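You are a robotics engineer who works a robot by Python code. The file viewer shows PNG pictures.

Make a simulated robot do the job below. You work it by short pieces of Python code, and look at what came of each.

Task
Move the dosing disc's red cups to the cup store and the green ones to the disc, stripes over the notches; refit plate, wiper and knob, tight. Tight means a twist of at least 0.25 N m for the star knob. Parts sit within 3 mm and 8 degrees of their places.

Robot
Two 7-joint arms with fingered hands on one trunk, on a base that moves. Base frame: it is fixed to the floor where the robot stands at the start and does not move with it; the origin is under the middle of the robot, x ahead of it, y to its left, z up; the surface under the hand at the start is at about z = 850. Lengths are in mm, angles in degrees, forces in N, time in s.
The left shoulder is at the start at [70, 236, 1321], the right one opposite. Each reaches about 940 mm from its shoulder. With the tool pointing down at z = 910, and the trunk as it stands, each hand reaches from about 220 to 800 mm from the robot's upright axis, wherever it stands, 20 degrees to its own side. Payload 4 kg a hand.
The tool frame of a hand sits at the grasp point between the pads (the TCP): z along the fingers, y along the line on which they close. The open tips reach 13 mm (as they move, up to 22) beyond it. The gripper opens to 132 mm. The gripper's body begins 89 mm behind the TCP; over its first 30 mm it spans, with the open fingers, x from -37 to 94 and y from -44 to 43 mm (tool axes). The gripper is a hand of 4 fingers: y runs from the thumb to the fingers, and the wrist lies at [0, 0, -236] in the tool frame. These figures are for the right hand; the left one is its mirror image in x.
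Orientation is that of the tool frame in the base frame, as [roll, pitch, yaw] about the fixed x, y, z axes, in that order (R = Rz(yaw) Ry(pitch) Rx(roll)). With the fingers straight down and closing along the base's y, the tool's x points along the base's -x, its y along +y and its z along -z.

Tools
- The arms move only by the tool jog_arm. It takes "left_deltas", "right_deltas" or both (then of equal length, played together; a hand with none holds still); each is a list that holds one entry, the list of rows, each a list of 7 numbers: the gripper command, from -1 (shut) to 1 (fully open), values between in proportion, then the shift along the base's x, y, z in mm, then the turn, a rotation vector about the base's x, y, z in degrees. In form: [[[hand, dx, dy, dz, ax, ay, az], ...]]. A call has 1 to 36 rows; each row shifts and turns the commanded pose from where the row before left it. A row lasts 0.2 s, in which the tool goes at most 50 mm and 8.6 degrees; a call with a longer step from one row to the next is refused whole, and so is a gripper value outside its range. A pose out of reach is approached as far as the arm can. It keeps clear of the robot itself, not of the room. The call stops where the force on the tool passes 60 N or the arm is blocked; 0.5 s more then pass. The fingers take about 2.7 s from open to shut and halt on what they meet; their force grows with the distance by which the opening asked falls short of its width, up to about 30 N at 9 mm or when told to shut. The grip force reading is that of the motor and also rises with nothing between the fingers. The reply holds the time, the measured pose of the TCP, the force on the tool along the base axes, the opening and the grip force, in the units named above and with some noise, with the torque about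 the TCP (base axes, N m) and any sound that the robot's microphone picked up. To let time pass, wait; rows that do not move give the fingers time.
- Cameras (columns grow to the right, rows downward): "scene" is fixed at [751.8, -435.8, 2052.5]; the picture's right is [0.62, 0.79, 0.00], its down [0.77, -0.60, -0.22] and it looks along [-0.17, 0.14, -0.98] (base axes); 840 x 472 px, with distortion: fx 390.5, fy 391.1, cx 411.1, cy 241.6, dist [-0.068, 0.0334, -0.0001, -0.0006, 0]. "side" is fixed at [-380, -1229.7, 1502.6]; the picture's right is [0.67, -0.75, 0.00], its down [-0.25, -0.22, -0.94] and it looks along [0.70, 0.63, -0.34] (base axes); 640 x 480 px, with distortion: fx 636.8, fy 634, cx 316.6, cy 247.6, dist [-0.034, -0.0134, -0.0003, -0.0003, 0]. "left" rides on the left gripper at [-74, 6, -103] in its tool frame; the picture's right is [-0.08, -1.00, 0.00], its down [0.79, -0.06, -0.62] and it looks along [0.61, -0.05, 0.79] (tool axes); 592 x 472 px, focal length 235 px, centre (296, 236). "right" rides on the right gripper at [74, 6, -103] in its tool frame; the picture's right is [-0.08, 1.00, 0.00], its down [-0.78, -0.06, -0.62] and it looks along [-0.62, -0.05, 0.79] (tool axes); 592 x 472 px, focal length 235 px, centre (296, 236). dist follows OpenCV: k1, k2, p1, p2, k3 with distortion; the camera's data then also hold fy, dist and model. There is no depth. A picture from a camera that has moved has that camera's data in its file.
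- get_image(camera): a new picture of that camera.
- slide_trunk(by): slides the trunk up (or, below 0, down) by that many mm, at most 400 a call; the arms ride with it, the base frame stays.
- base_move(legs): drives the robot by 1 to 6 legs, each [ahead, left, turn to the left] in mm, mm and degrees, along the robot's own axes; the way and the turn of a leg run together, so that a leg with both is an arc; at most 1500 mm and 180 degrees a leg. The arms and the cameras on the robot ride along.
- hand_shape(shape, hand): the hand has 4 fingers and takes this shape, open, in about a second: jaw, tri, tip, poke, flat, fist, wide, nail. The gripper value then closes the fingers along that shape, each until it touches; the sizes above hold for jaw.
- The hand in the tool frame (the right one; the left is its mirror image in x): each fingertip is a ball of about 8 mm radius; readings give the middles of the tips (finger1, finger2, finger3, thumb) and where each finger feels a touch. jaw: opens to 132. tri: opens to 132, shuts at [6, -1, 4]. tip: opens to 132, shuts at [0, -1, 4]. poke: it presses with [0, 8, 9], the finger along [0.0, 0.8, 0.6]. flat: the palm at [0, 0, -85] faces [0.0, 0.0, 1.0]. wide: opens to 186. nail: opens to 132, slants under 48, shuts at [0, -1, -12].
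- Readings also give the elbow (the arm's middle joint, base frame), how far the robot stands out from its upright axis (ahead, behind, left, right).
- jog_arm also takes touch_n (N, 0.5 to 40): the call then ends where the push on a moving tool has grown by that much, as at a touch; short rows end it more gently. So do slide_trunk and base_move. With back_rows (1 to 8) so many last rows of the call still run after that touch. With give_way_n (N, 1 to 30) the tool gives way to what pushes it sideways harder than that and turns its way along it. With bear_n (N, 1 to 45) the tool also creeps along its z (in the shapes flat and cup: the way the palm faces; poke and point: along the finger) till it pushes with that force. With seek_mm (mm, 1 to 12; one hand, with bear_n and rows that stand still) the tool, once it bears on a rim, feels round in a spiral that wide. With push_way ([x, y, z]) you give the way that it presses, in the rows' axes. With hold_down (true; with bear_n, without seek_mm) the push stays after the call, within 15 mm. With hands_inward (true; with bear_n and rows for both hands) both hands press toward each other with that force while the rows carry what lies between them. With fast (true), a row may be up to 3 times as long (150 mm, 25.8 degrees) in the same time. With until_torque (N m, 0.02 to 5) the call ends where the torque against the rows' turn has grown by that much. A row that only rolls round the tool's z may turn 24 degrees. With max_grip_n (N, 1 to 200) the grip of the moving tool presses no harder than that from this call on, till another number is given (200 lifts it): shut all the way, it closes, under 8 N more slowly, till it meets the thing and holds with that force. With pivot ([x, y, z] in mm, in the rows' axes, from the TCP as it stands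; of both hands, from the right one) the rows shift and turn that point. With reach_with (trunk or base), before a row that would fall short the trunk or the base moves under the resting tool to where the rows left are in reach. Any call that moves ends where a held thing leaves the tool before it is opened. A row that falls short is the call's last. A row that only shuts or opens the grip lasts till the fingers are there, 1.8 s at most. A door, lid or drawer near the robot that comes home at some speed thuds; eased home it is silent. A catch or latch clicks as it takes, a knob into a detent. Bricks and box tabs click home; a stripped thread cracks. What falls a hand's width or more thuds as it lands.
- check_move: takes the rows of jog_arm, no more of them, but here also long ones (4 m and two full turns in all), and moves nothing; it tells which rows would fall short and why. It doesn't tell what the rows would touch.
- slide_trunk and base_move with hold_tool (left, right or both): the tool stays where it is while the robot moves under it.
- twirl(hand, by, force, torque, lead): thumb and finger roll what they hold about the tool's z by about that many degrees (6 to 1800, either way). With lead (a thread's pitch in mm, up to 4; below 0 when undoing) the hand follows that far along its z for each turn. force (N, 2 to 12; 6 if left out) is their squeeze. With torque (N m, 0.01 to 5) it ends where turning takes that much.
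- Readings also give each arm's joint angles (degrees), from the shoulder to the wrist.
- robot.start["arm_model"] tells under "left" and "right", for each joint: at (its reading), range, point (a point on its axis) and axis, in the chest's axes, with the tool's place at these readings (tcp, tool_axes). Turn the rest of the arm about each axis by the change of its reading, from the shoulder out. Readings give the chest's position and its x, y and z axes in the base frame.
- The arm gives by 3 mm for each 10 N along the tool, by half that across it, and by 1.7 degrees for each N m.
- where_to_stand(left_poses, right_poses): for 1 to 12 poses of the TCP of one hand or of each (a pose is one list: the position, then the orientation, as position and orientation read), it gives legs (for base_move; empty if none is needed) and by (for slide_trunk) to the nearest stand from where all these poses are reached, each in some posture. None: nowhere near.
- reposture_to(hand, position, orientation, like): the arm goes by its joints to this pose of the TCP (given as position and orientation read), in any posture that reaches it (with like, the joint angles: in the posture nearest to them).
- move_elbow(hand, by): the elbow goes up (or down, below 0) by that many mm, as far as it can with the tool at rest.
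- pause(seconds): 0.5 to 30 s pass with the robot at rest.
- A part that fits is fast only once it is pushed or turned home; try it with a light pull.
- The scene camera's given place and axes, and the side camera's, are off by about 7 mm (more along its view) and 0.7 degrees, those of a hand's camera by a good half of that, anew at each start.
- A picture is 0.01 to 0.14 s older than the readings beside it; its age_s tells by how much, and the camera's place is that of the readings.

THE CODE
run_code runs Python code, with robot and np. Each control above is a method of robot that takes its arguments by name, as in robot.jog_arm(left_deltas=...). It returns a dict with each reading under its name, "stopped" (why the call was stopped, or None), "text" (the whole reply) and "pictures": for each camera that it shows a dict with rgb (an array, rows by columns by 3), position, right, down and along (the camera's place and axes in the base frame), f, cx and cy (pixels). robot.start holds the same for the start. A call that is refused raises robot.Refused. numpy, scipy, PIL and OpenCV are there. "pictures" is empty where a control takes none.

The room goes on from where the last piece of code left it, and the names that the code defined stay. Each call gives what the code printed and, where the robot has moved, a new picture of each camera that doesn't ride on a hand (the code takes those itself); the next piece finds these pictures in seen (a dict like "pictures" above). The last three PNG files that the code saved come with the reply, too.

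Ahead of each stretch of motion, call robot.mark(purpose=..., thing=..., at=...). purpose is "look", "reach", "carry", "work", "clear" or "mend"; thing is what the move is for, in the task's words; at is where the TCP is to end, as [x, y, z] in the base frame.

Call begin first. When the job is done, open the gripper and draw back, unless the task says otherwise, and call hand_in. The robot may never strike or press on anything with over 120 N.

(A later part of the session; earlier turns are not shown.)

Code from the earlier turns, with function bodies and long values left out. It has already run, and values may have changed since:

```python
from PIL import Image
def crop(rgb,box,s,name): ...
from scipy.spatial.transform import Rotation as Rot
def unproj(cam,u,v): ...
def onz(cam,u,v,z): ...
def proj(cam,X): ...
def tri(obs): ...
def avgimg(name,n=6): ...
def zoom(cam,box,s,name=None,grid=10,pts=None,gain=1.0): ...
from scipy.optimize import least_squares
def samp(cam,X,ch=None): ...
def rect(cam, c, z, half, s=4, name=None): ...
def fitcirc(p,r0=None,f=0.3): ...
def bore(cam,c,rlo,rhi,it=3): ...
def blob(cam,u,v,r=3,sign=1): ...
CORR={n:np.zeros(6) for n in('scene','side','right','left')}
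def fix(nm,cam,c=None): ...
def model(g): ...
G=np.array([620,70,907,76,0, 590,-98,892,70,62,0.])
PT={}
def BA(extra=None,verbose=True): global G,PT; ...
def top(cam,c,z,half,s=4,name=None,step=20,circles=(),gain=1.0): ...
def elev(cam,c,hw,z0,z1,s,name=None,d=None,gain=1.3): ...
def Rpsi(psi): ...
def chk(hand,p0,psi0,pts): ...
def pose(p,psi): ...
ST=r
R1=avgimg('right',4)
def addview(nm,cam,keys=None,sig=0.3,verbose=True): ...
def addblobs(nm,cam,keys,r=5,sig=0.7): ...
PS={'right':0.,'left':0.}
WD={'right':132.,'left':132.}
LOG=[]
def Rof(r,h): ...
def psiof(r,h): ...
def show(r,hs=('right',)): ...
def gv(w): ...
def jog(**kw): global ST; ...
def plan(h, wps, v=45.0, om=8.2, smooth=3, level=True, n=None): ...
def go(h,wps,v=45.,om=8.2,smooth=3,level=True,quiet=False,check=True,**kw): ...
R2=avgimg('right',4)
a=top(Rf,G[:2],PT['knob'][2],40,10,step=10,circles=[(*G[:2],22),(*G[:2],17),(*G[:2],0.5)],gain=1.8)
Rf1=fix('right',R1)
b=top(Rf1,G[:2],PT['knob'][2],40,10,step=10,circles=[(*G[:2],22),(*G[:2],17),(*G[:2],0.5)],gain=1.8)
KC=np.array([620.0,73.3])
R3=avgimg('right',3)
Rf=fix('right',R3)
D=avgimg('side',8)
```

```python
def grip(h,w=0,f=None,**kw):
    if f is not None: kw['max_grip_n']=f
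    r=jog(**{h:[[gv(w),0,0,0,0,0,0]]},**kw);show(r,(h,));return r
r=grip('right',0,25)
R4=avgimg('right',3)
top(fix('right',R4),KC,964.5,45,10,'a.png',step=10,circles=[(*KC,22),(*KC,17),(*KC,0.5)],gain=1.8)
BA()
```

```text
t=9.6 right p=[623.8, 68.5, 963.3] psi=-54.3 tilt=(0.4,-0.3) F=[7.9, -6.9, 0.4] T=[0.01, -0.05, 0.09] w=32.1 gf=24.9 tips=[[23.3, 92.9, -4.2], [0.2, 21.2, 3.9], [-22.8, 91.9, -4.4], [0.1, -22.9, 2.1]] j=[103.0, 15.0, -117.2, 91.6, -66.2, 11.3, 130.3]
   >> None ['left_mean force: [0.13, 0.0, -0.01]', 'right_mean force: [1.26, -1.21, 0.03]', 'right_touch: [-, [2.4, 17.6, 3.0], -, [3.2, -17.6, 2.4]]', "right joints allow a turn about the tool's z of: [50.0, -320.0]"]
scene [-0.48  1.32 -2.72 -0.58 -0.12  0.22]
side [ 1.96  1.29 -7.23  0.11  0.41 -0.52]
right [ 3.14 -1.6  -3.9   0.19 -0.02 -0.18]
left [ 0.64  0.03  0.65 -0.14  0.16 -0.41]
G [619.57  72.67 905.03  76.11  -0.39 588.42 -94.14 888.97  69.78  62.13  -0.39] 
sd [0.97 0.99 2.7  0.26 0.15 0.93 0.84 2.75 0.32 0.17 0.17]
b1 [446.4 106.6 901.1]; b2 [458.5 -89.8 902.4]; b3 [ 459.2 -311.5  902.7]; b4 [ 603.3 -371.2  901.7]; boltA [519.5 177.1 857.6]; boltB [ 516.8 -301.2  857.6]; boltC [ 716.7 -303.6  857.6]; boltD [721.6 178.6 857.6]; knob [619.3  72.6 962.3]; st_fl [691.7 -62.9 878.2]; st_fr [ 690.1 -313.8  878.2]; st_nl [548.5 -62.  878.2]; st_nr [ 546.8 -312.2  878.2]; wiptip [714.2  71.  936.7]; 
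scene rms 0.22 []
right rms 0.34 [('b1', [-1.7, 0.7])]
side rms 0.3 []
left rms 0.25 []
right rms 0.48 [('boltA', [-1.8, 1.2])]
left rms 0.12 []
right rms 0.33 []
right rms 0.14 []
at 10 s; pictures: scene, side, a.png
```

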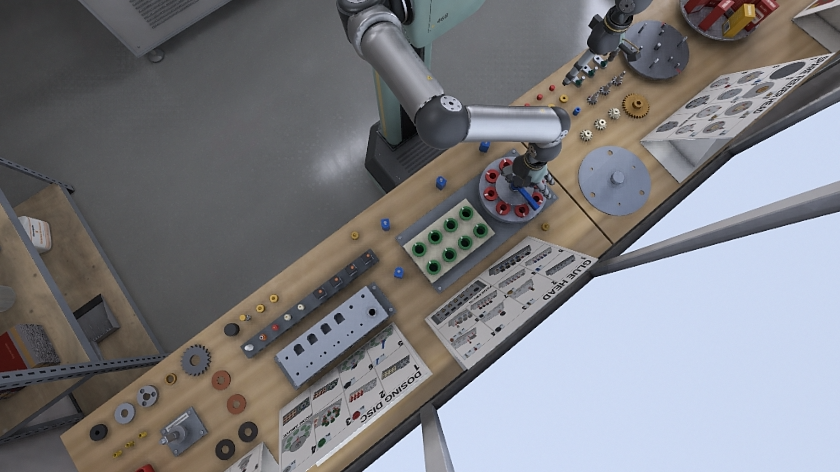

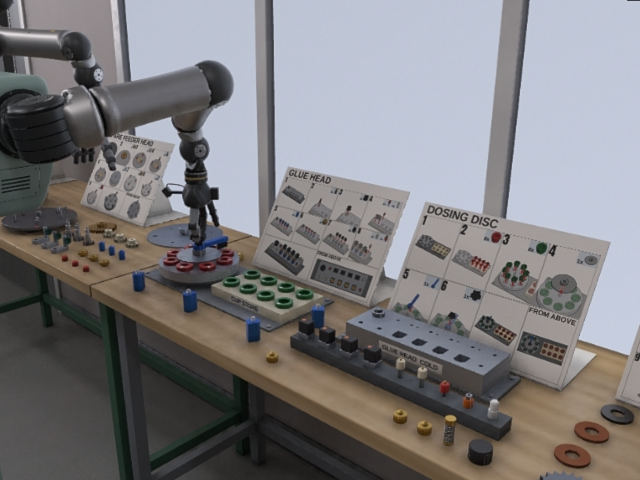

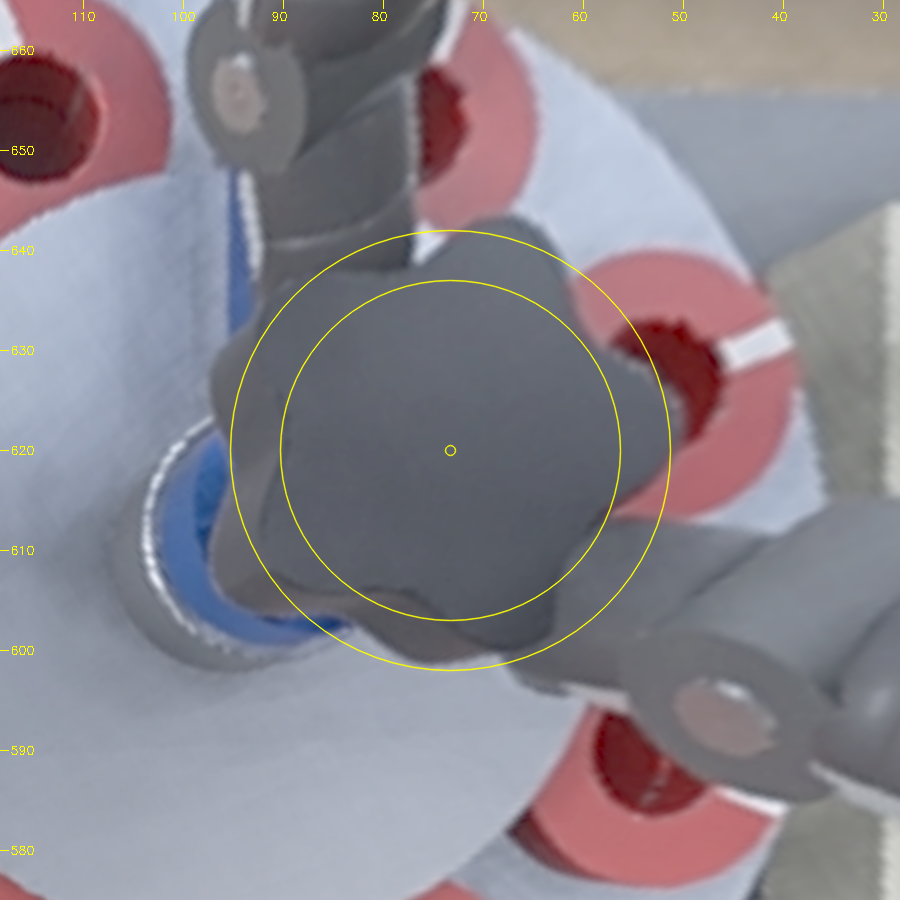

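```python
def arc_rows(h,c,p0,angs,dz_per_turn=0.,g=-1,first=(0,0,0)):
    rows=[];a=0;v0=np.array(p0[:2])-c;prev=np.array(p0[:2],float)
    for i,da in enumerate(angs):
        a+=da;t=np.radians(a);q=c+np.array([[np.cos(t),-np.sin(t)],[np.sin(t),np.cos(t)]])@v0
        d=np.r_[q-prev,dz_per_turn*da/360]+(np.array(first) if i==0 else 0);prev=q
        rows.append([g,*d,0,0,da])
    return np.array(rows)
KC=np.array([619.3,73.1])
robot.mark(purpose='work',thing='star knob',at=[*KC,963])
p0=np.array(ST['right_position'])
rows=arc_rows('right',KC,p0,[0,3,6,8,8,8,8,7],1.5,first=(4.4,-5.3,0))
r=jog(right=rows,until_torque=1.2);show(r)
R5=avgimg('right',3)
top(fix('right',R5),KC,964.5,45,10,'a.png',step=10,circles=[(*KC,22),(*KC,17),(*KC,0.5)],gain=1.8);
```

```text
t=11.6 right p=[625.6, 73.2, 962.7] psi=-6.2 tilt=(-0.1,-0.1) F=[2.4, -0.7, 0.6] T=[0.01, -0.01, -0.03] w=30.5 gf=25.2 tips=[[23.2, 78.4, 3.4], [-0.1, 19.6, 4.5], [-22.3, 78.0, 2.6], [0.1, -22.9, 2.1]] j=[107.6, 11.9, -125.0, 91.5, -58.3, 16.2, 85.0]
   >> None ['right_touch: [-, [1.1, 16.5, 4.6], -, [1.9, -17.4, 1.9]]', "right joints allow a turn about the tool's z of: [90.0, -270.0]"]
at 12 s; pictures: scene, side, a.png
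```

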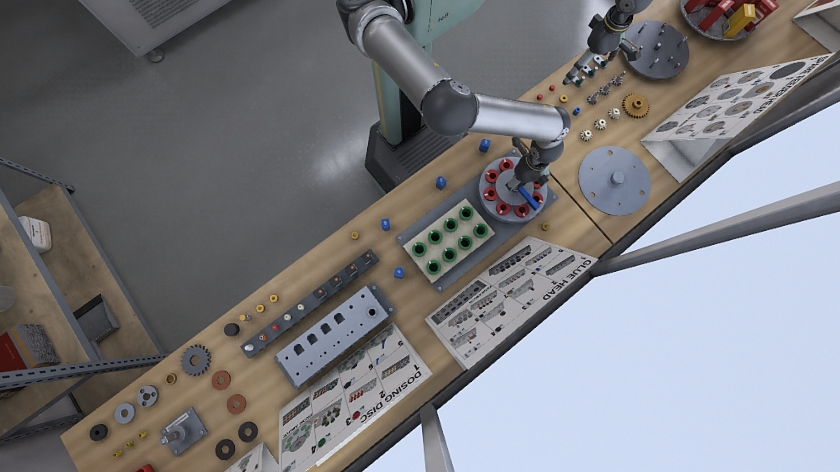

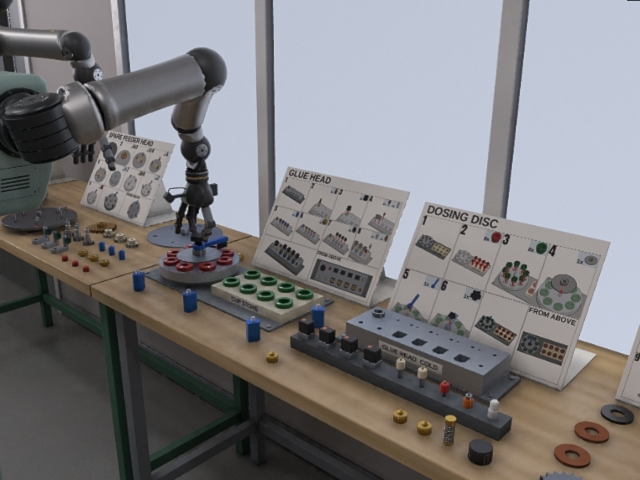

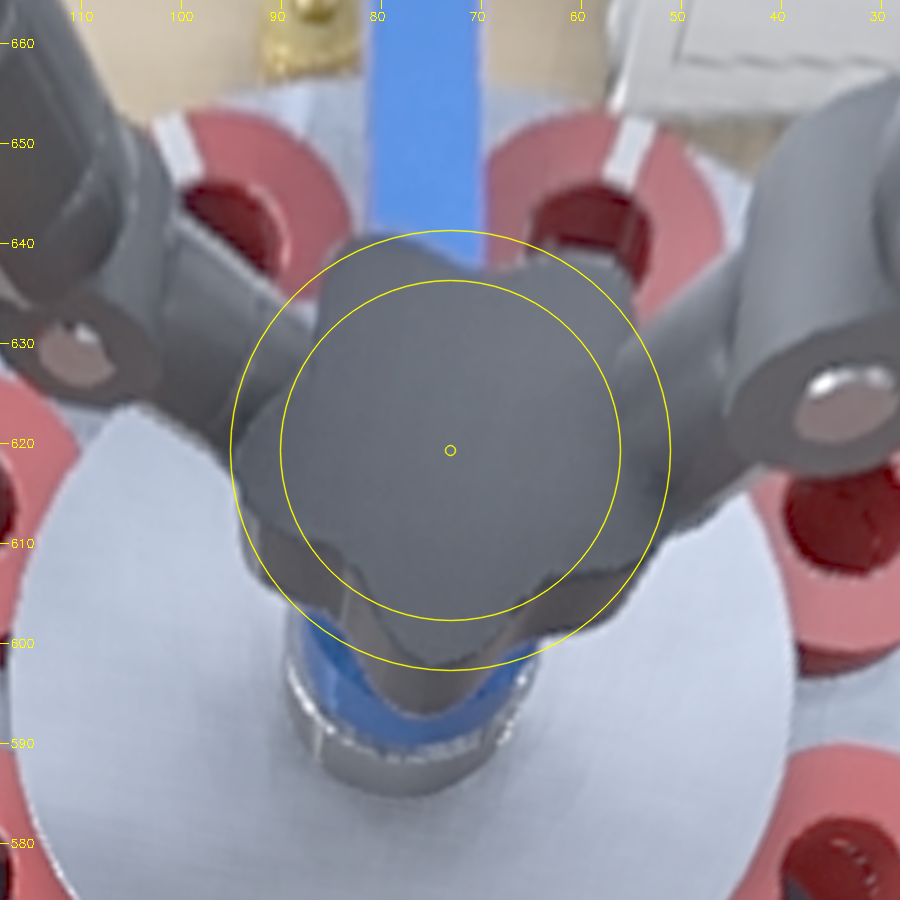

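```python
def ramp(total,mx,nr=2):
    s=np.sign(total);n=int(np.ceil(abs(total)/mx))+nr
    w=np.ones(n)
    for i in range(nr): w[i]=w[-1-i]=(i+1)/(nr+1)
    return w/w.sum()*total
p0=np.array(ST['right_position'])
rows=arc_rows('right',KC,p0,ramp(240,17),1.5,first=(0.8,-0.3,0))
print(robot.check_move(right_deltas=[rows.tolist()])['text'])
r=jog(right=rows,until_torque=1.0,fast=True);show(r)
R6=avgimg('right',3)
top(fix('right',R6),KC,965.5,45,10,'a.png',step=10,circles=[(*KC,22),(*KC,17),(*KC,0.5)],gain=1.8)
zoom(R6,(0,0,592,472),2,'b.png',grid=20);addview('right',R6)
```

```text
every row is in reach
right fingertips at the last pose, as now bent (base frame): [[695.0, 39.0, 961.0], [634.0, 55.0, 960.0], [667.0, 2.0, 961.0], [599.0, 80.0, 962.0]]
t=15.5 right p=[615.2, 68.4, 962.4] psi=234.2 tilt=(-0.3,-0.1) F=[-3.0, -1.7, -0.4] T=[-0.01, -0.05, -0.04] w=30.5 gf=25.6 tips=[[23.2, 78.4, 3.4], [-0.1, 19.6, 4.5], [-22.3, 78.0, 2.6], [0.1, -22.9, 2.1]] j=[112.6, 10.0, -132.0, 95.2, -50.8, 19.0, -150.7]
   >> None ['right_touch: [-, [1.3, 15.4, 4.2], -, [0.5, -16.7, 1.6]]', "right joints allow a turn about the tool's z of: [330.0, -30.0]"]
right [('d0', [-0.5, -0.2], np.float64(10.4)), ('d5', [0.3, 0.0], np.float64(10.5)), ('d6', [-0.0, 0.1], np.float64(10.5)), ('d7', [-0.4, -0.0], np.float64(10.5))]
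at 15 s; pictures: scene, side, a.png, b.png
```

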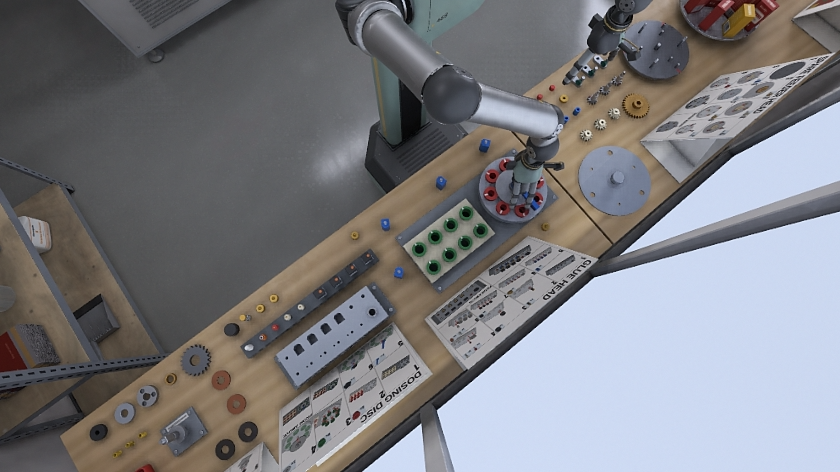

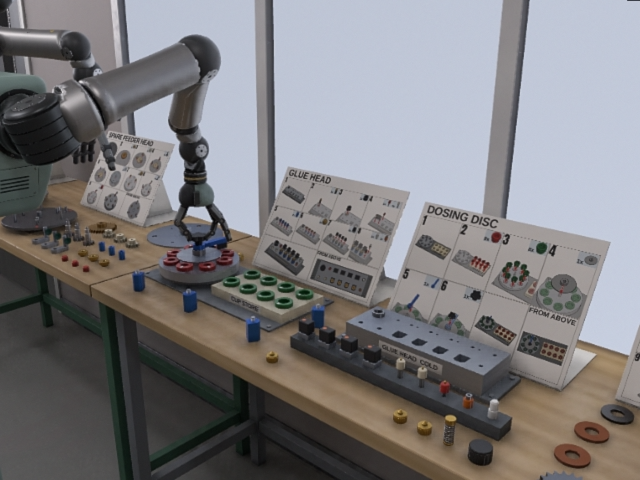

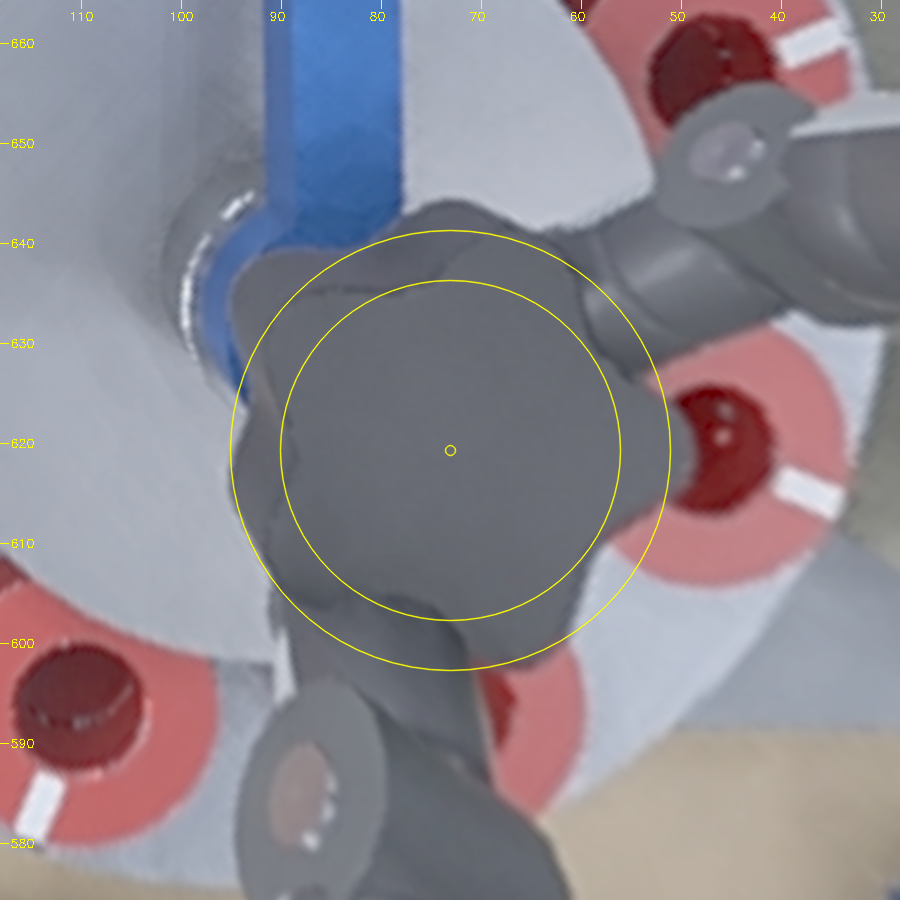

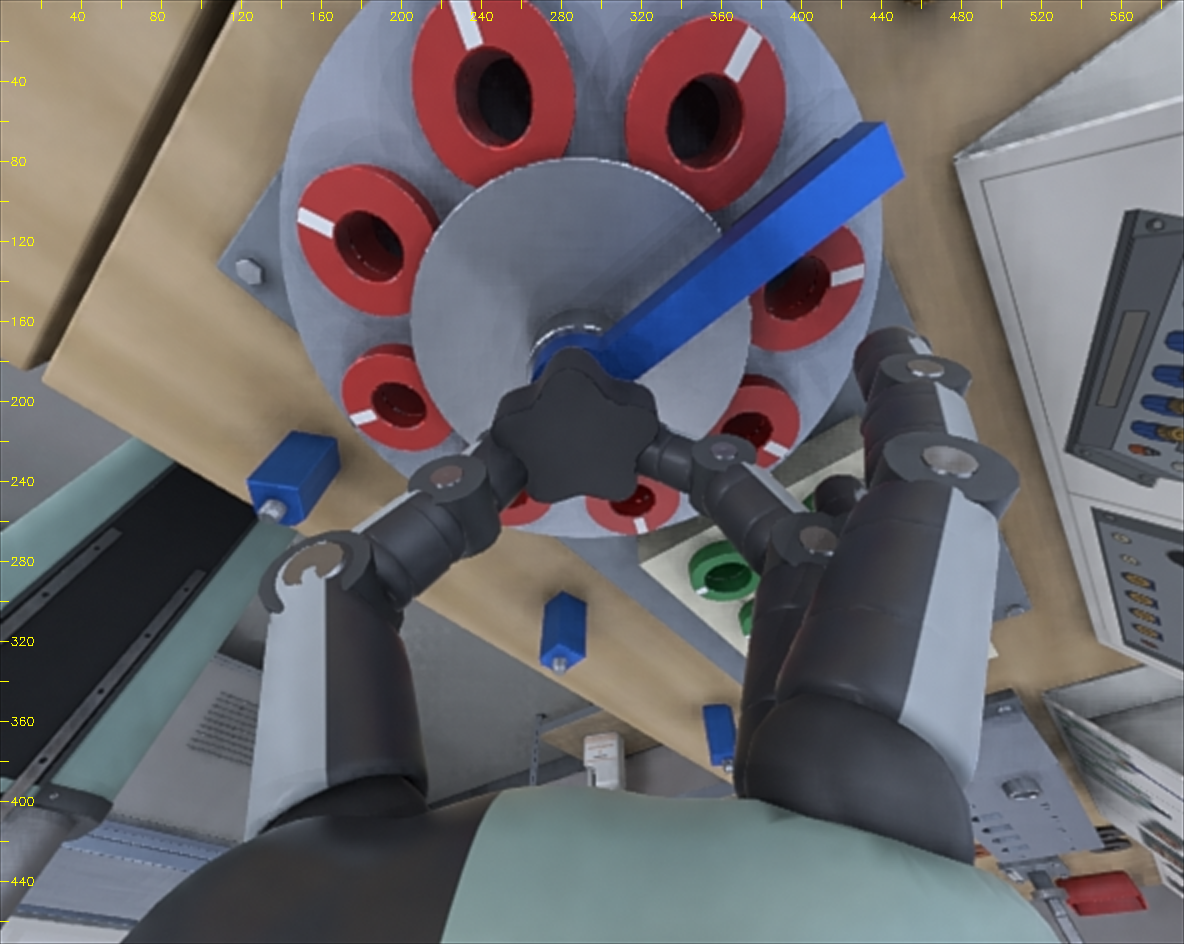

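```python
addview('right',R5);BA(verbose=False);print(G.round(2),CORR['right'].round(2))
KD=[((623.8,68.5),-54.3),((625.6,73.2),-6.2),((615.2,68.4),234.2)]
def fitk():
    f=lambda q:np.concatenate([np.array(p)+Rpsi(ps).apply([q[2],q[3],0])[:2]-q[:2] for p,ps in KD])
    s=least_squares(f,[619,73,7,0]);print('knob axis, offset in tool',s.x.round(2),s.fun.round(1));return s.x
q=fitk()
KC=(q[:2]+G[:2])/2;KO=np.array([q[2],q[3],0])
def ktcp(psi): return KC-Rpsi(psi).apply(KO)[:2]
def knob_rows(psi0,psi1,mx,g,dz=0.,start=None,nr=2):
    a=psi0+np.cumsum(ramp(psi1-psi0,mx,nr));a=np.r_[psi0,a]
    P_=np.array([ktcp(x) for x in a]);d=np.diff(P_,axis=0);da=np.diff(a)
    rows=np.c_[np.full(len(da),g),d,dz*da/da.sum(),0*da,0*da,da]
    if start is not None: rows[:3,1:3]+=(P_[0]-np.array(start[:2]))/3
    return rows
robot.mark(purpose='work',thing='star knob',at=[*ktcp(-54),963])
r=grip('right',50)
r=jog(right=knob_rows(psiof(ST,'right'),-54,24,gv(50),0.8,start=ST['right_position']),fast=True);show(r)
print(ktcp(-54))
r=grip('right',20,15)
```

```text
right [('d0', [0.7, -0.2], np.float64(10.5)), ('d1', [0.6, -0.7], np.float64(10.5)), ('d2', [0.6, -0.8], np.float64(10.4)), ('d6', [0.8, -0.3], np.float64(10.3)), ('d7', [0.8, -0.2], np.float64(10.5)), ('s0', [0.6, -1.3], np.float64(13.9)), ('s4', [0.8, -1.4], np.float64(13.8)), ('s5', [0.9, -1.6], np.float64(13.9))]
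[619.94  72.69 905.59  76.02  -0.43 588.65 -93.99 889.6   69.74  62.05  -0.45] [ 3.33 -1.72 -3.92  0.13 -0.01 -0.12]
knob axis, offset in tool [619.18  73.86   6.76  -0.21] [ 0.5  0.  -0.3 -0.1 -0.2  0.1]
t=17.6 right p=[616.3, 68.0, 964.4] psi=234.0 tilt=(-0.2,-0.1) F=[0.2, 0.1, 0.7] T=[-0.02, -0.02, -0.03] w=49.3 gf=0.0 tips=[[23.3, 102.2, -12.0], [0.5, 33.1, 6.6], [-22.1, 101.3, -11.0], [0.1, -33.8, 3.7]] j=[112.7, 10.1, -132.0, 95.2, -50.7, 19.1, -150.6]
   >> None ['left_mean force: [-0.12, -0.21, -0.03]', 'right_mean force: [-0.69, -0.51, -0.12]', "right joints allow a turn about the tool's z of: [330.0, -30.0]"]
t=20.9 right p=[625.0, 66.6, 964.7] psi=-54.2 tilt=(-0.3,-0.1) F=[-1.4, 0.6, 0.9] T=[0.01, 0.02, 0.02] w=49.3 gf=0.2 tips=[[23.3, 102.2, -12.0], [0.5, 33.1, 6.6], [-22.1, 101.3, -11.0], [0.1, -33.8, 3.7]] j=[100.5, 16.6, -113.3, 90.1, -69.8, 10.0, 127.4]
   >> None ["right joints allow a turn about the tool's z of: [50.0, -310.0]"]
[623.70079051  67.93509642]
t=22.2 right p=[625.1, 66.0, 964.8] psi=-54.0 tilt=(-0.0,-0.0) F=[0.5, 0.6, -0.1] T=[0.0, -0.03, -0.01] w=28.4 gf=14.7 tips=[[22.0, 92.6, -3.6], [-0.2, 21.4, 5.1], [-22.6, 90.4, -2.7], [-0.1, -23.3, 2.3]] j=[100.5, 16.6, -113.3, 90.1, -69.7, 9.9, 127.2]
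   >> None ['left_mean force: [0.1, -0.07, 0.27]', 'right_mean force: [0.11, 0.35, -0.13]', 'right_touch: [-, [0.1, 16.4, 5.2], -, [-1.1, -16.7, 3.1]]', "right joints allow a turn about the tool's z of: [50.0, -310.0]"]
at 22 s; pictures: scene, side
```

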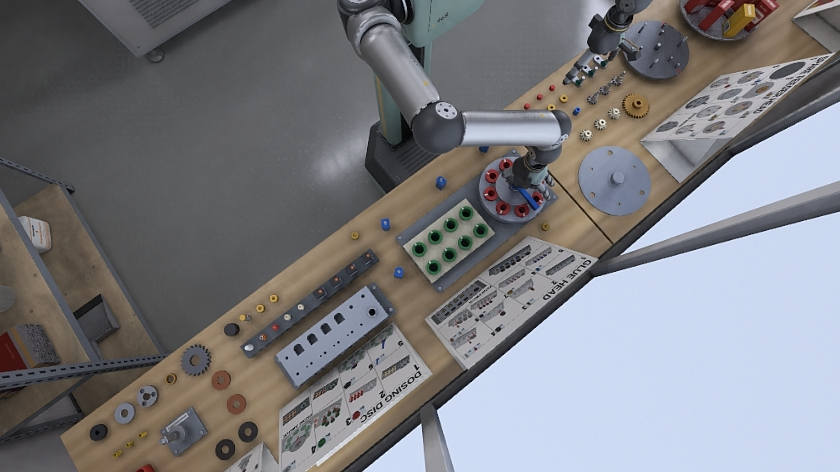

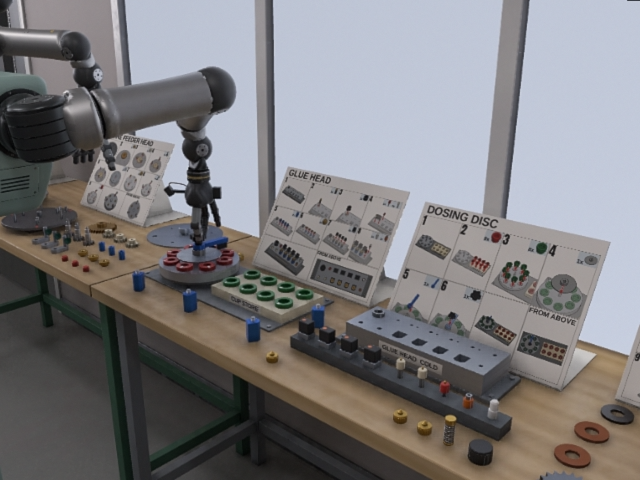

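```python
KD=[((625.1,66.0),-54.0),((626.2,73.0),-6.2),((615.0,68.2),234.2)]
q=fitk();KC=(q[:2]+G[:2])/2;KO=np.array([q[2],q[3],0])
robot.mark(purpose='work',thing='star knob',at=[*ktcp(234),967])
r=jog(right=knob_rows(-54,234,20,gv(20),2.4),fast=True,until_torque=0.8);show(r);print(ktcp(234))
R7=avgimg('right',3)
top(fix('right',R7),KC,967,45,10,'a.png',step=10,circles=[(*KC,22),(*KC,17),(*KC,0.5)],gain=1.8)
D=avgimg('side',8);elev(fix('side',D),KC,70,900,1020,7,'b.png');
```

```text
knob axis, offset in tool [619.66  73.51   7.62   0.16] [ 1.1 -1.2 -1.   0.5 -0.1  0.8]
t=26.1 right p=[615.9, 66.4, 966.7] psi=234.1 tilt=(-0.2,-0.3) F=[-1.3, 1.4, -1.2] T=[-0.01, -0.01, 0.01] w=27.6 gf=15.7 tips=[[22.8, 79.4, 4.1], [-0.2, 20.2, 5.2], [-23.1, 77.9, 4.5], [-0.1, -23.3, 2.3]] j=[113.1, 10.4, -131.7, 95.8, -51.2, 19.2, -150.7]
   >> None ['right_touch: [-, [0.2, 15.6, 4.9], -, [-1.5, -16.7, 3.0]]', "right joints allow a turn about the tool's z of: [330.0, -30.0]"]
[615.19063589  67.03182503]
at 26 s; pictures: scene, side, a.png, b.png
```

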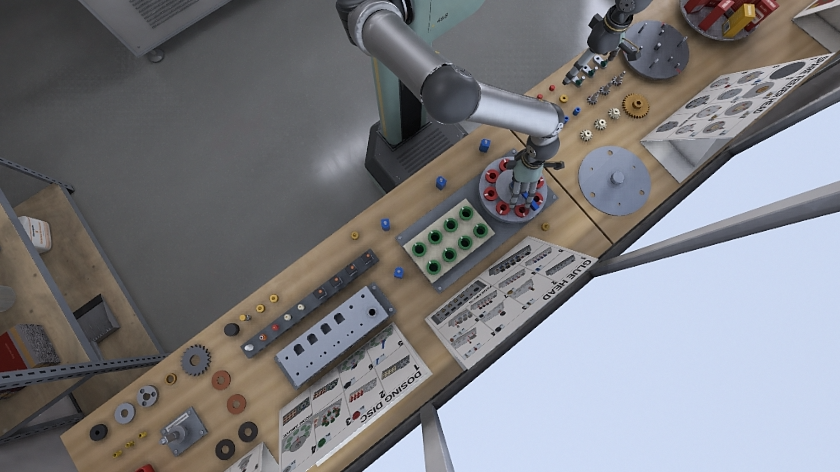

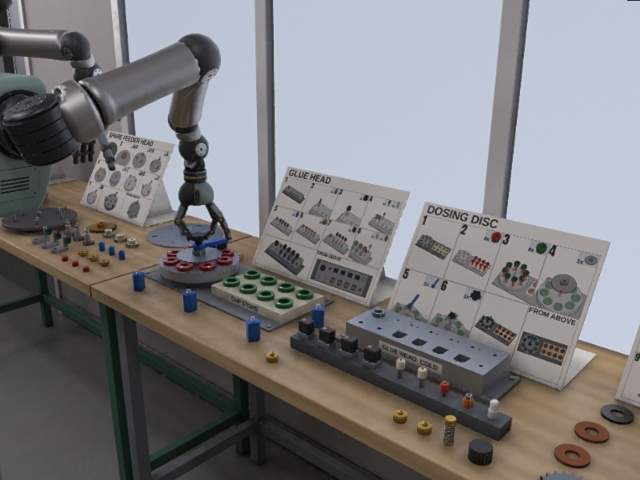

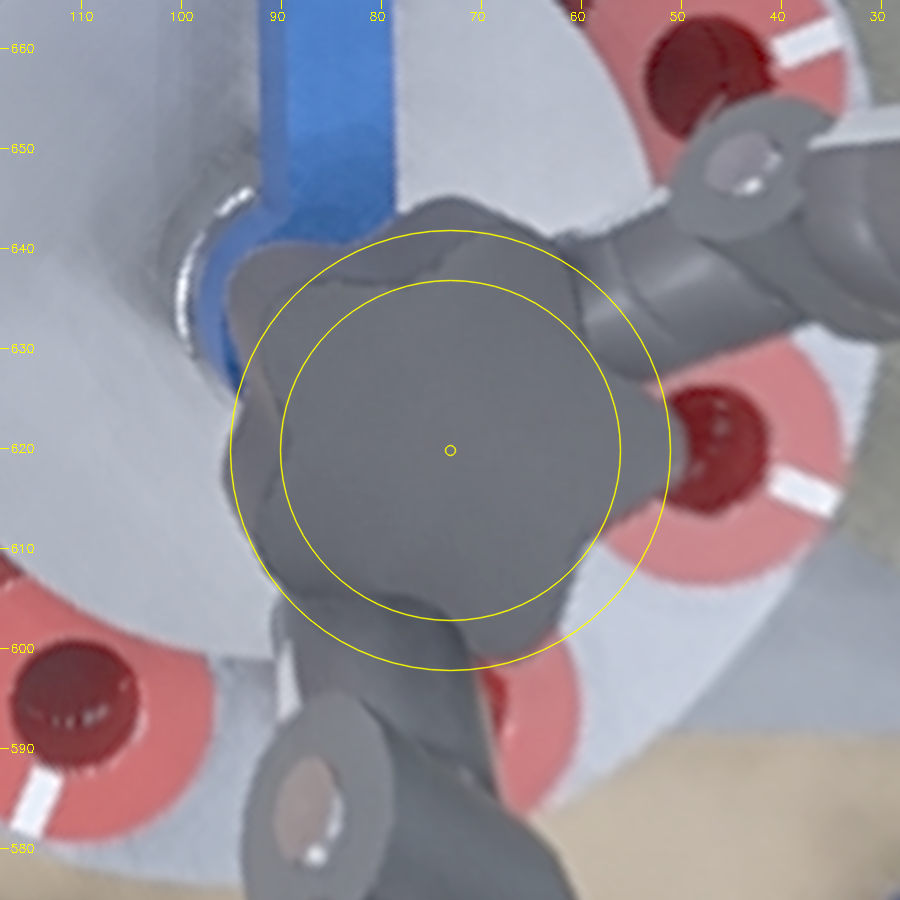

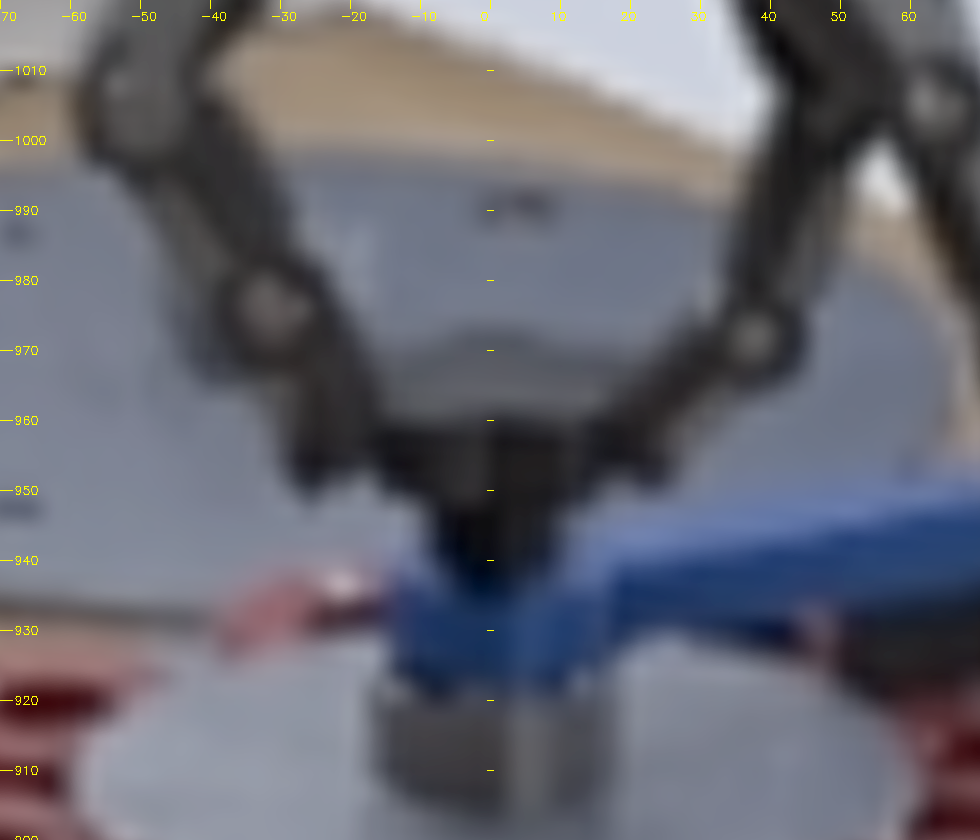

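```python
r=jog(right=[[gv(20),0,0,1.5,0,0,0]]*4,touch_n=3.5);show(r)
```

```text
t=27.0 right p=[616.1, 66.4, 966.7] psi=233.8 tilt=(-0.3,-0.2) F=[-1.6, 0.0, -1.6] T=[-0.02, -0.05, 0.02] w=27.2 gf=14.6 tips=[[22.8, 79.4, 4.1], [-0.2, 20.2, 5.2], [-23.1, 77.9, 4.5], [0.2, -24.2, 2.5]] j=[113.1, 10.4, -131.6, 95.8, -51.3, 19.1, -150.4]
   >> stopped in row 2 (right hand): the force on the tool changed by as much as was asked; the commanded pose now lies on the row's line, as far along as the tool got ['right_touch: [-, [-0.3, 15.1, 5.2], -, [-1.8, -17.2, 2.6]]', "right joints allow a turn about the tool's z of: [330.0, -30.0]", "stopped in row 2 (right hand): the force on the tool changed by as much as was asked; the commanded pose now lies on the row's line, as far along as the tool got"]
at 27 s; pictures: scene, side
```

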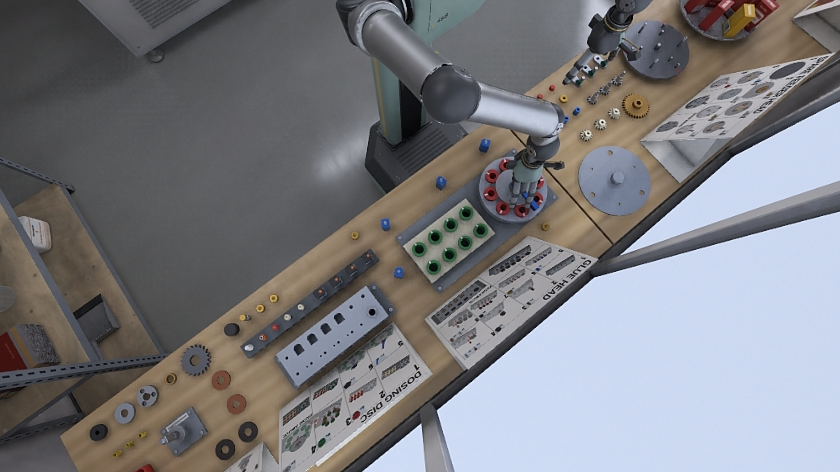

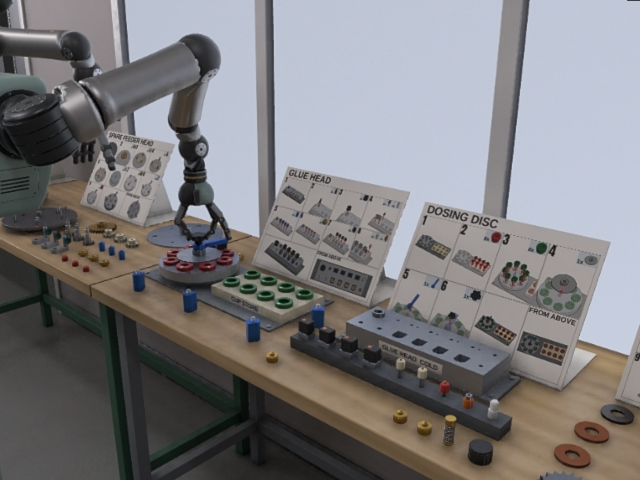

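```python
def undo_stroke(z):
    robot.mark(purpose='work',thing='star knob',at=[*ktcp(234),z+2])
    r=jog(right=[[gv(50),0,0,0,0,0,0]])
    r=jog(right=knob_rows(psiof(ST,'right'),-54,24,gv(50),z-ST['right_position'][2],start=ST['right_position']),fast=True)
    r=grip('right',20,15)
    KD.append((tuple(r['right_position'][:2]),psiof(r,'right')))
    r=jog(right=knob_rows(-54,234,20,gv(20),2.0),fast=True,until_torque=0.8);show(r)
    r=jog(right=[[gv(20),0,0,1.5,0,0,0]]*4,touch_n=3.5);show(r)
    return r
r=undo_stroke(966.2)
```

```text
t=33.3 right p=[623.3, 66.2, 966.2] psi=-53.7 tilt=(-0.1,-0.1) F=[0.3, 0.7, 0.1] T=[0.02, -0.02, -0.01] w=29.3 gf=14.8 tips=[[22.3, 93.2, -3.9], [0.2, 20.7, 3.4], [-23.6, 92.8, -4.0], [0.5, -23.1, 3.0]] j=[100.7, 16.6, -113.2, 90.4, -69.8, 10.0, 127.1]
   >> None ['left_mean force: [0.24, 0.01, 0.28]', 'right_mean force: [0.5, -0.06, -0.2]', 'right_touch: [-, [1.2, 16.5, 4.1], -, [-1.0, -16.1, 3.5]]', "right joints allow a turn about the tool's z of: [50.0, -310.0]"]
t=37.2 right p=[615.6, 67.8, 968.3] psi=234.1 tilt=(0.0,-0.3) F=[0.0, 1.0, -1.7] T=[-0.02, 0.02, -0.03] w=27.9 gf=15.2 tips=[[23.1, 76.5, 3.6], [0.3, 19.8, 5.4], [-23.9, 77.5, 3.9], [0.5, -23.1, 3.0]] j=[112.5, 11.0, -130.6, 95.9, -52.5, 18.3, -151.0]
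   >> None ['right_touch: [-, [-0.1, 15.0, 4.7], -, [-0.9, -16.6, 2.9]]', "right joints allow a turn about the tool's z of: [330.0, -30.0]"]
t=38.5 right p=[615.6, 67.9, 968.8] psi=233.8 tilt=(0.1,-0.3) F=[1.5, 0.2, -2.7] T=[-0.03, 0.01, -0.03] w=27.3 gf=14.8 tips=[[23.1, 76.5, 3.6], [0.3, 19.8, 5.4], [-23.1, 77.1, 4.2], [0.5, -23.1, 3.0]] j=[112.6, 11.0, -130.4, 96.1, -52.5, 18.2, -150.7]
   >> stopped in row 4 (right hand): the force on the tool changed by as much as was asked; the commanded pose now lies on the row's line, as far along as the tool got ['right_touch: [-, [0.0, 14.8, 4.9], -, [0.0, -17.2, 2.8]]', "right joints allow a turn about the tool's z of: [330.0, -30.0]", "stopped in row 4 (right hand): the force on the tool changed by as much as was asked; the commanded pose now lies on the row's line, as far along as the tool got"]
at 38 s; pictures: scene, side
```

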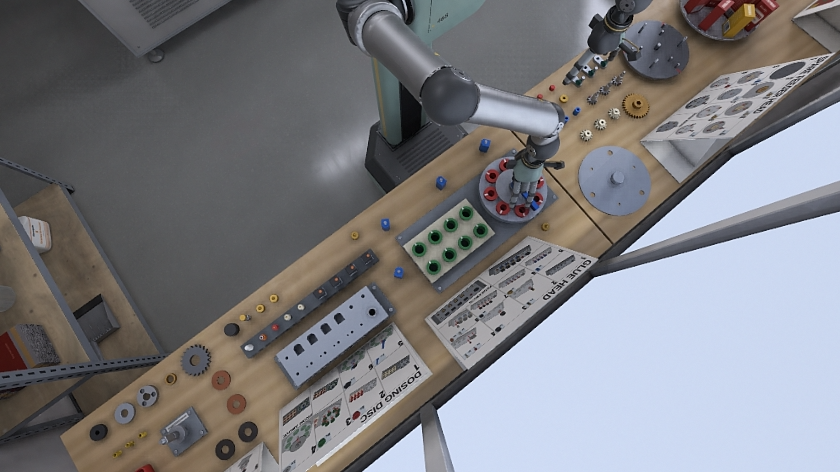

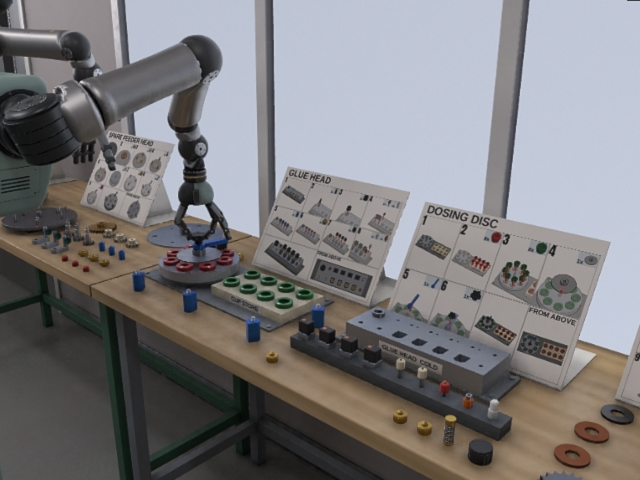

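```python
r=undo_stroke(967.4)
R7=avgimg('right',3)
top(fix('right',R7),KC,969.5,45,10,'a.png',step=10,circles=[(*KC,22),(*KC,17),(*KC,0.5)],gain=1.8)
D=avgimg('side',8);elev(fix('side',D),KC,70,900,1020,7,'b.png');
```

```text
t=44.6 right p=[622.6, 65.6, 966.2] psi=-53.7 tilt=(0.0,-0.2) F=[2.1, 2.1, 0.1] T=[0.06, -0.01, -0.04] w=30.5 gf=14.6 tips=[[23.4, 93.0, -4.1], [0.3, 23.2, 3.8], [-22.7, 92.3, -4.1], [0.1, -21.1, 2.6]] j=[99.9, 17.1, -112.0, 90.8, -70.9, 9.0, 127.0]
   >> None ['left_mean force: [0.06, 0.08, -0.03]', 'right_mean force: [0.93, 0.74, -0.03]', 'right_touch: [-, [-0.1, 18.6, 4.5], -, [-0.7, -14.8, 2.0]]', "right joints allow a turn about the tool's z of: [50.0, -310.0]"]
t=48.4 right p=[615.5, 67.1, 967.8] psi=234.4 tilt=(0.1,-0.2) F=[2.5, 2.3, 0.1] T=[0.0, -0.04, -0.03] w=29.4 gf=14.9 tips=[[23.0, 78.1, 3.1], [0.1, 20.3, 4.8], [-23.2, 78.0, 3.7], [0.2, -22.7, 2.7]] j=[111.7, 11.6, -129.4, 96.0, -53.7, 17.5, -151.9]
   >> None ['right_touch: [-, [0.1, 16.8, 4.3], -, [-0.4, -16.3, 2.5]]', "right joints allow a turn about the tool's z of: [330.0, -30.0]"]
t=49.6 right p=[615.5, 67.2, 968.1] psi=234.8 tilt=(0.0,-0.5) F=[1.5, 3.5, -3.1] T=[-0.02, -0.04, -0.05] w=29.3 gf=15.2 tips=[[23.0, 78.1, 3.1], [0.1, 20.3, 4.8], [-23.2, 78.0, 3.7], [0.2, -22.7, 2.7]] j=[111.8, 11.5, -129.4, 96.0, -53.7, 17.5, -152.0]
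   >> stopped in row 4 (right hand): the force on the tool changed by as much as was asked; the commanded pose now lies on the row's line, as far along as the tool got ['right_touch: [-, [-0.1, 15.8, 3.8], -, [0.3, -16.0, 2.6]]', "right joints allow a turn about the tool's z of: [330.0, -30.0]", "stopped in row 4 (right hand): the force on the tool changed by as much as was asked; the commanded pose now lies on the row's line, as far along as the tool got"]
at 50 s; pictures: scene, side, a.png, b.png
```

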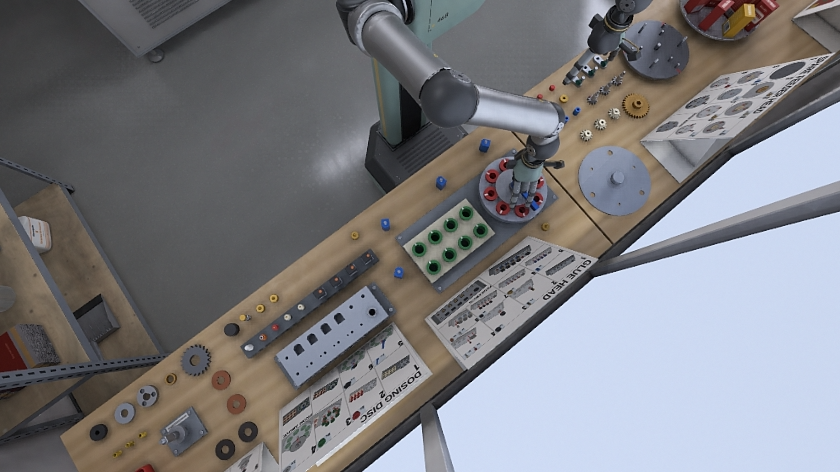

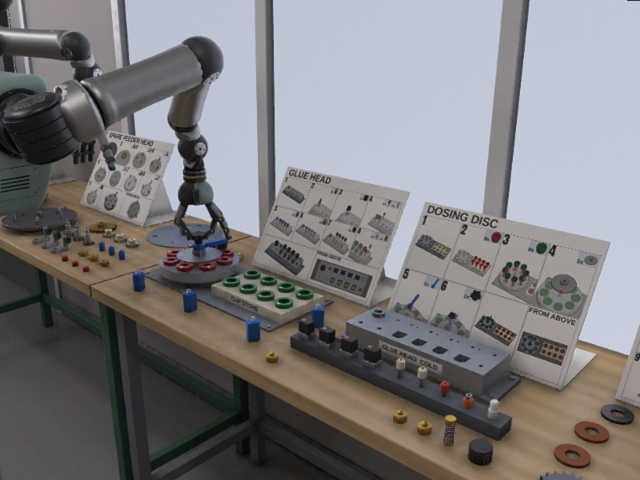

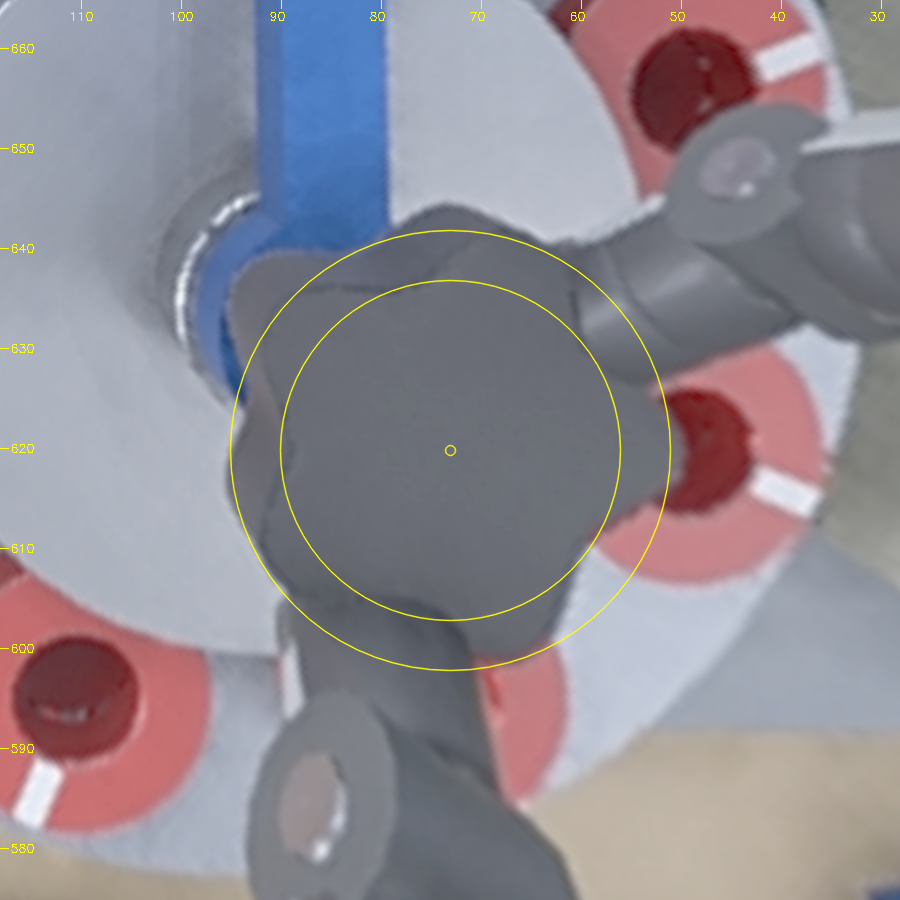

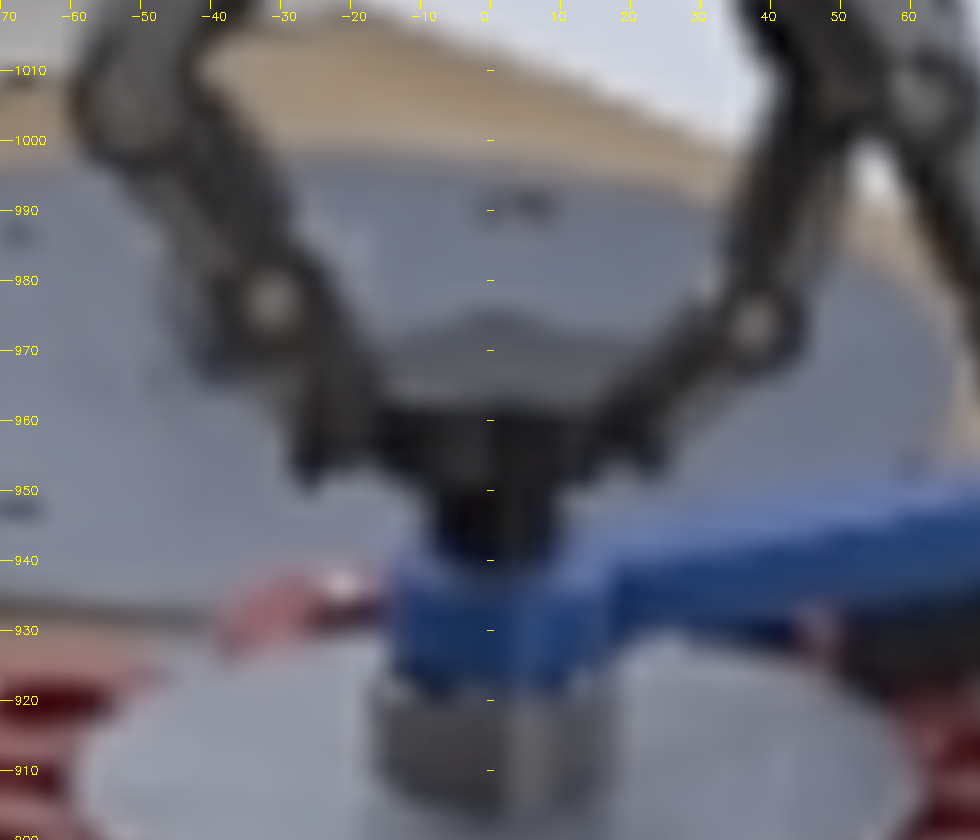

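```python
def undo_stroke(z):
    robot.mark(purpose='work',thing='star knob',at=[*ktcp(234),z+2])
    r=jog(right=[[gv(50),0,0,0,0,0,0]]);show(r)
    r=jog(right=knob_rows(psiof(ST,'right'),-54,24,gv(50),z-ST['right_position'][2],start=np.array(ST['right_position'])-[0.4,0.6,0]),fast=True)
    r=grip('right',20,15)
    KD.append((tuple(r['right_position'][:2]),psiof(r,'right')))
    r=jog(right=knob_rows(-54,234,20,gv(20),2.0),fast=True,until_torque=0.8);show(r)
    r=jog(right=[[gv(20),0,0,1.5,0,0,0]]*5,touch_n=4.5);show(r)
    return r
r=undo_stroke(969.0)
```

```text
t=51.3 right p=[614.0, 66.4, 969.4] psi=234.4 tilt=(-0.0,-0.4) F=[-0.5, -0.7, 0.4] T=[-0.03, 0.0, -0.03] w=49.7 gf=0.1 tips=[[23.2, 97.9, -8.3], [0.4, 32.9, 4.3], [-23.0, 102.1, -12.0], [-0.2, -35.1, 3.8]] j=[111.8, 11.6, -129.4, 96.1, -53.7, 17.6, -151.8]
   >> None ['left_mean force: [0.01, -0.11, -0.07]', 'right_mean force: [1.05, 0.95, -0.22]', "right joints allow a turn about the tool's z of: [330.0, -30.0]"]
t=56.0 right p=[623.8, 67.6, 969.2] psi=-54.1 tilt=(-0.0,-0.3) F=[-0.3, 0.1, -0.1] T=[0.0, 0.0, -0.07] w=28.0 gf=15.2 tips=[[22.7, 93.0, -3.5], [-0.2, 20.4, 4.1], [-22.6, 93.0, -5.5], [1.1, -23.2, 3.6]] j=[99.4, 17.0, -110.7, 90.0, -72.2, 8.7, 126.9]
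   >> None ['left_mean force: [0.03, 0.08, 0.08]', 'right_mean force: [-0.18, -0.16, -0.19]', 'right_touch: [-, [0.1, 16.3, 5.3], -, [-1.3, -15.7, 3.0]]', "right joints allow a turn about the tool's z of: [50.0, -310.0]"]
t=59.8 right p=[616.0, 67.2, 969.7] psi=233.9 tilt=(-0.1,-0.3) F=[-1.7, 0.9, 0.6] T=[0.01, -0.01, 0.02] w=27.6 gf=15.2 tips=[[23.3, 78.1, 4.2], [-0.1, 20.3, 5.2], [-22.9, 77.2, 3.8], [1.1, -23.2, 3.6]] j=[113.0, 10.5, -131.3, 95.9, -51.6, 18.9, -150.4]
   >> None ['right_touch: [-, [-0.2, 16.2, 5.2], -, [0.0, -16.4, 3.0]]', "right joints allow a turn about the tool's z of: [330.0, -30.0]"]
t=61.1 right p=[615.4, 68.0, 971.3] psi=233.9 tilt=(-0.1,-0.1) F=[-0.6, 1.9, -3.8] T=[0.02, -0.03, -0.01] w=27.5 gf=15.0 tips=[[23.3, 78.1, 4.2], [-0.1, 20.3, 5.2], [-22.9, 77.2, 3.8], [1.1, -23.2, 3.6]] j=[113.2, 10.8, -131.3, 96.3, -51.5, 18.7, -150.3]
   >> stopped in row 4 (right hand): the force on the tool changed by as much as was asked; the commanded pose now lies on the row's line, as far along as the tool got ['right_touch: [-, [0.1, 16.5, 5.8], -, [0.0, -16.0, 3.3]]', "right joints allow a turn about the tool's z of: [330.0, -30.0]", "stopped in row 4 (right hand): the force on the tool changed by as much as was asked; the commanded pose now lies on the row's line, as far along as the tool got"]
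at 61 s; pictures: scene, side
```

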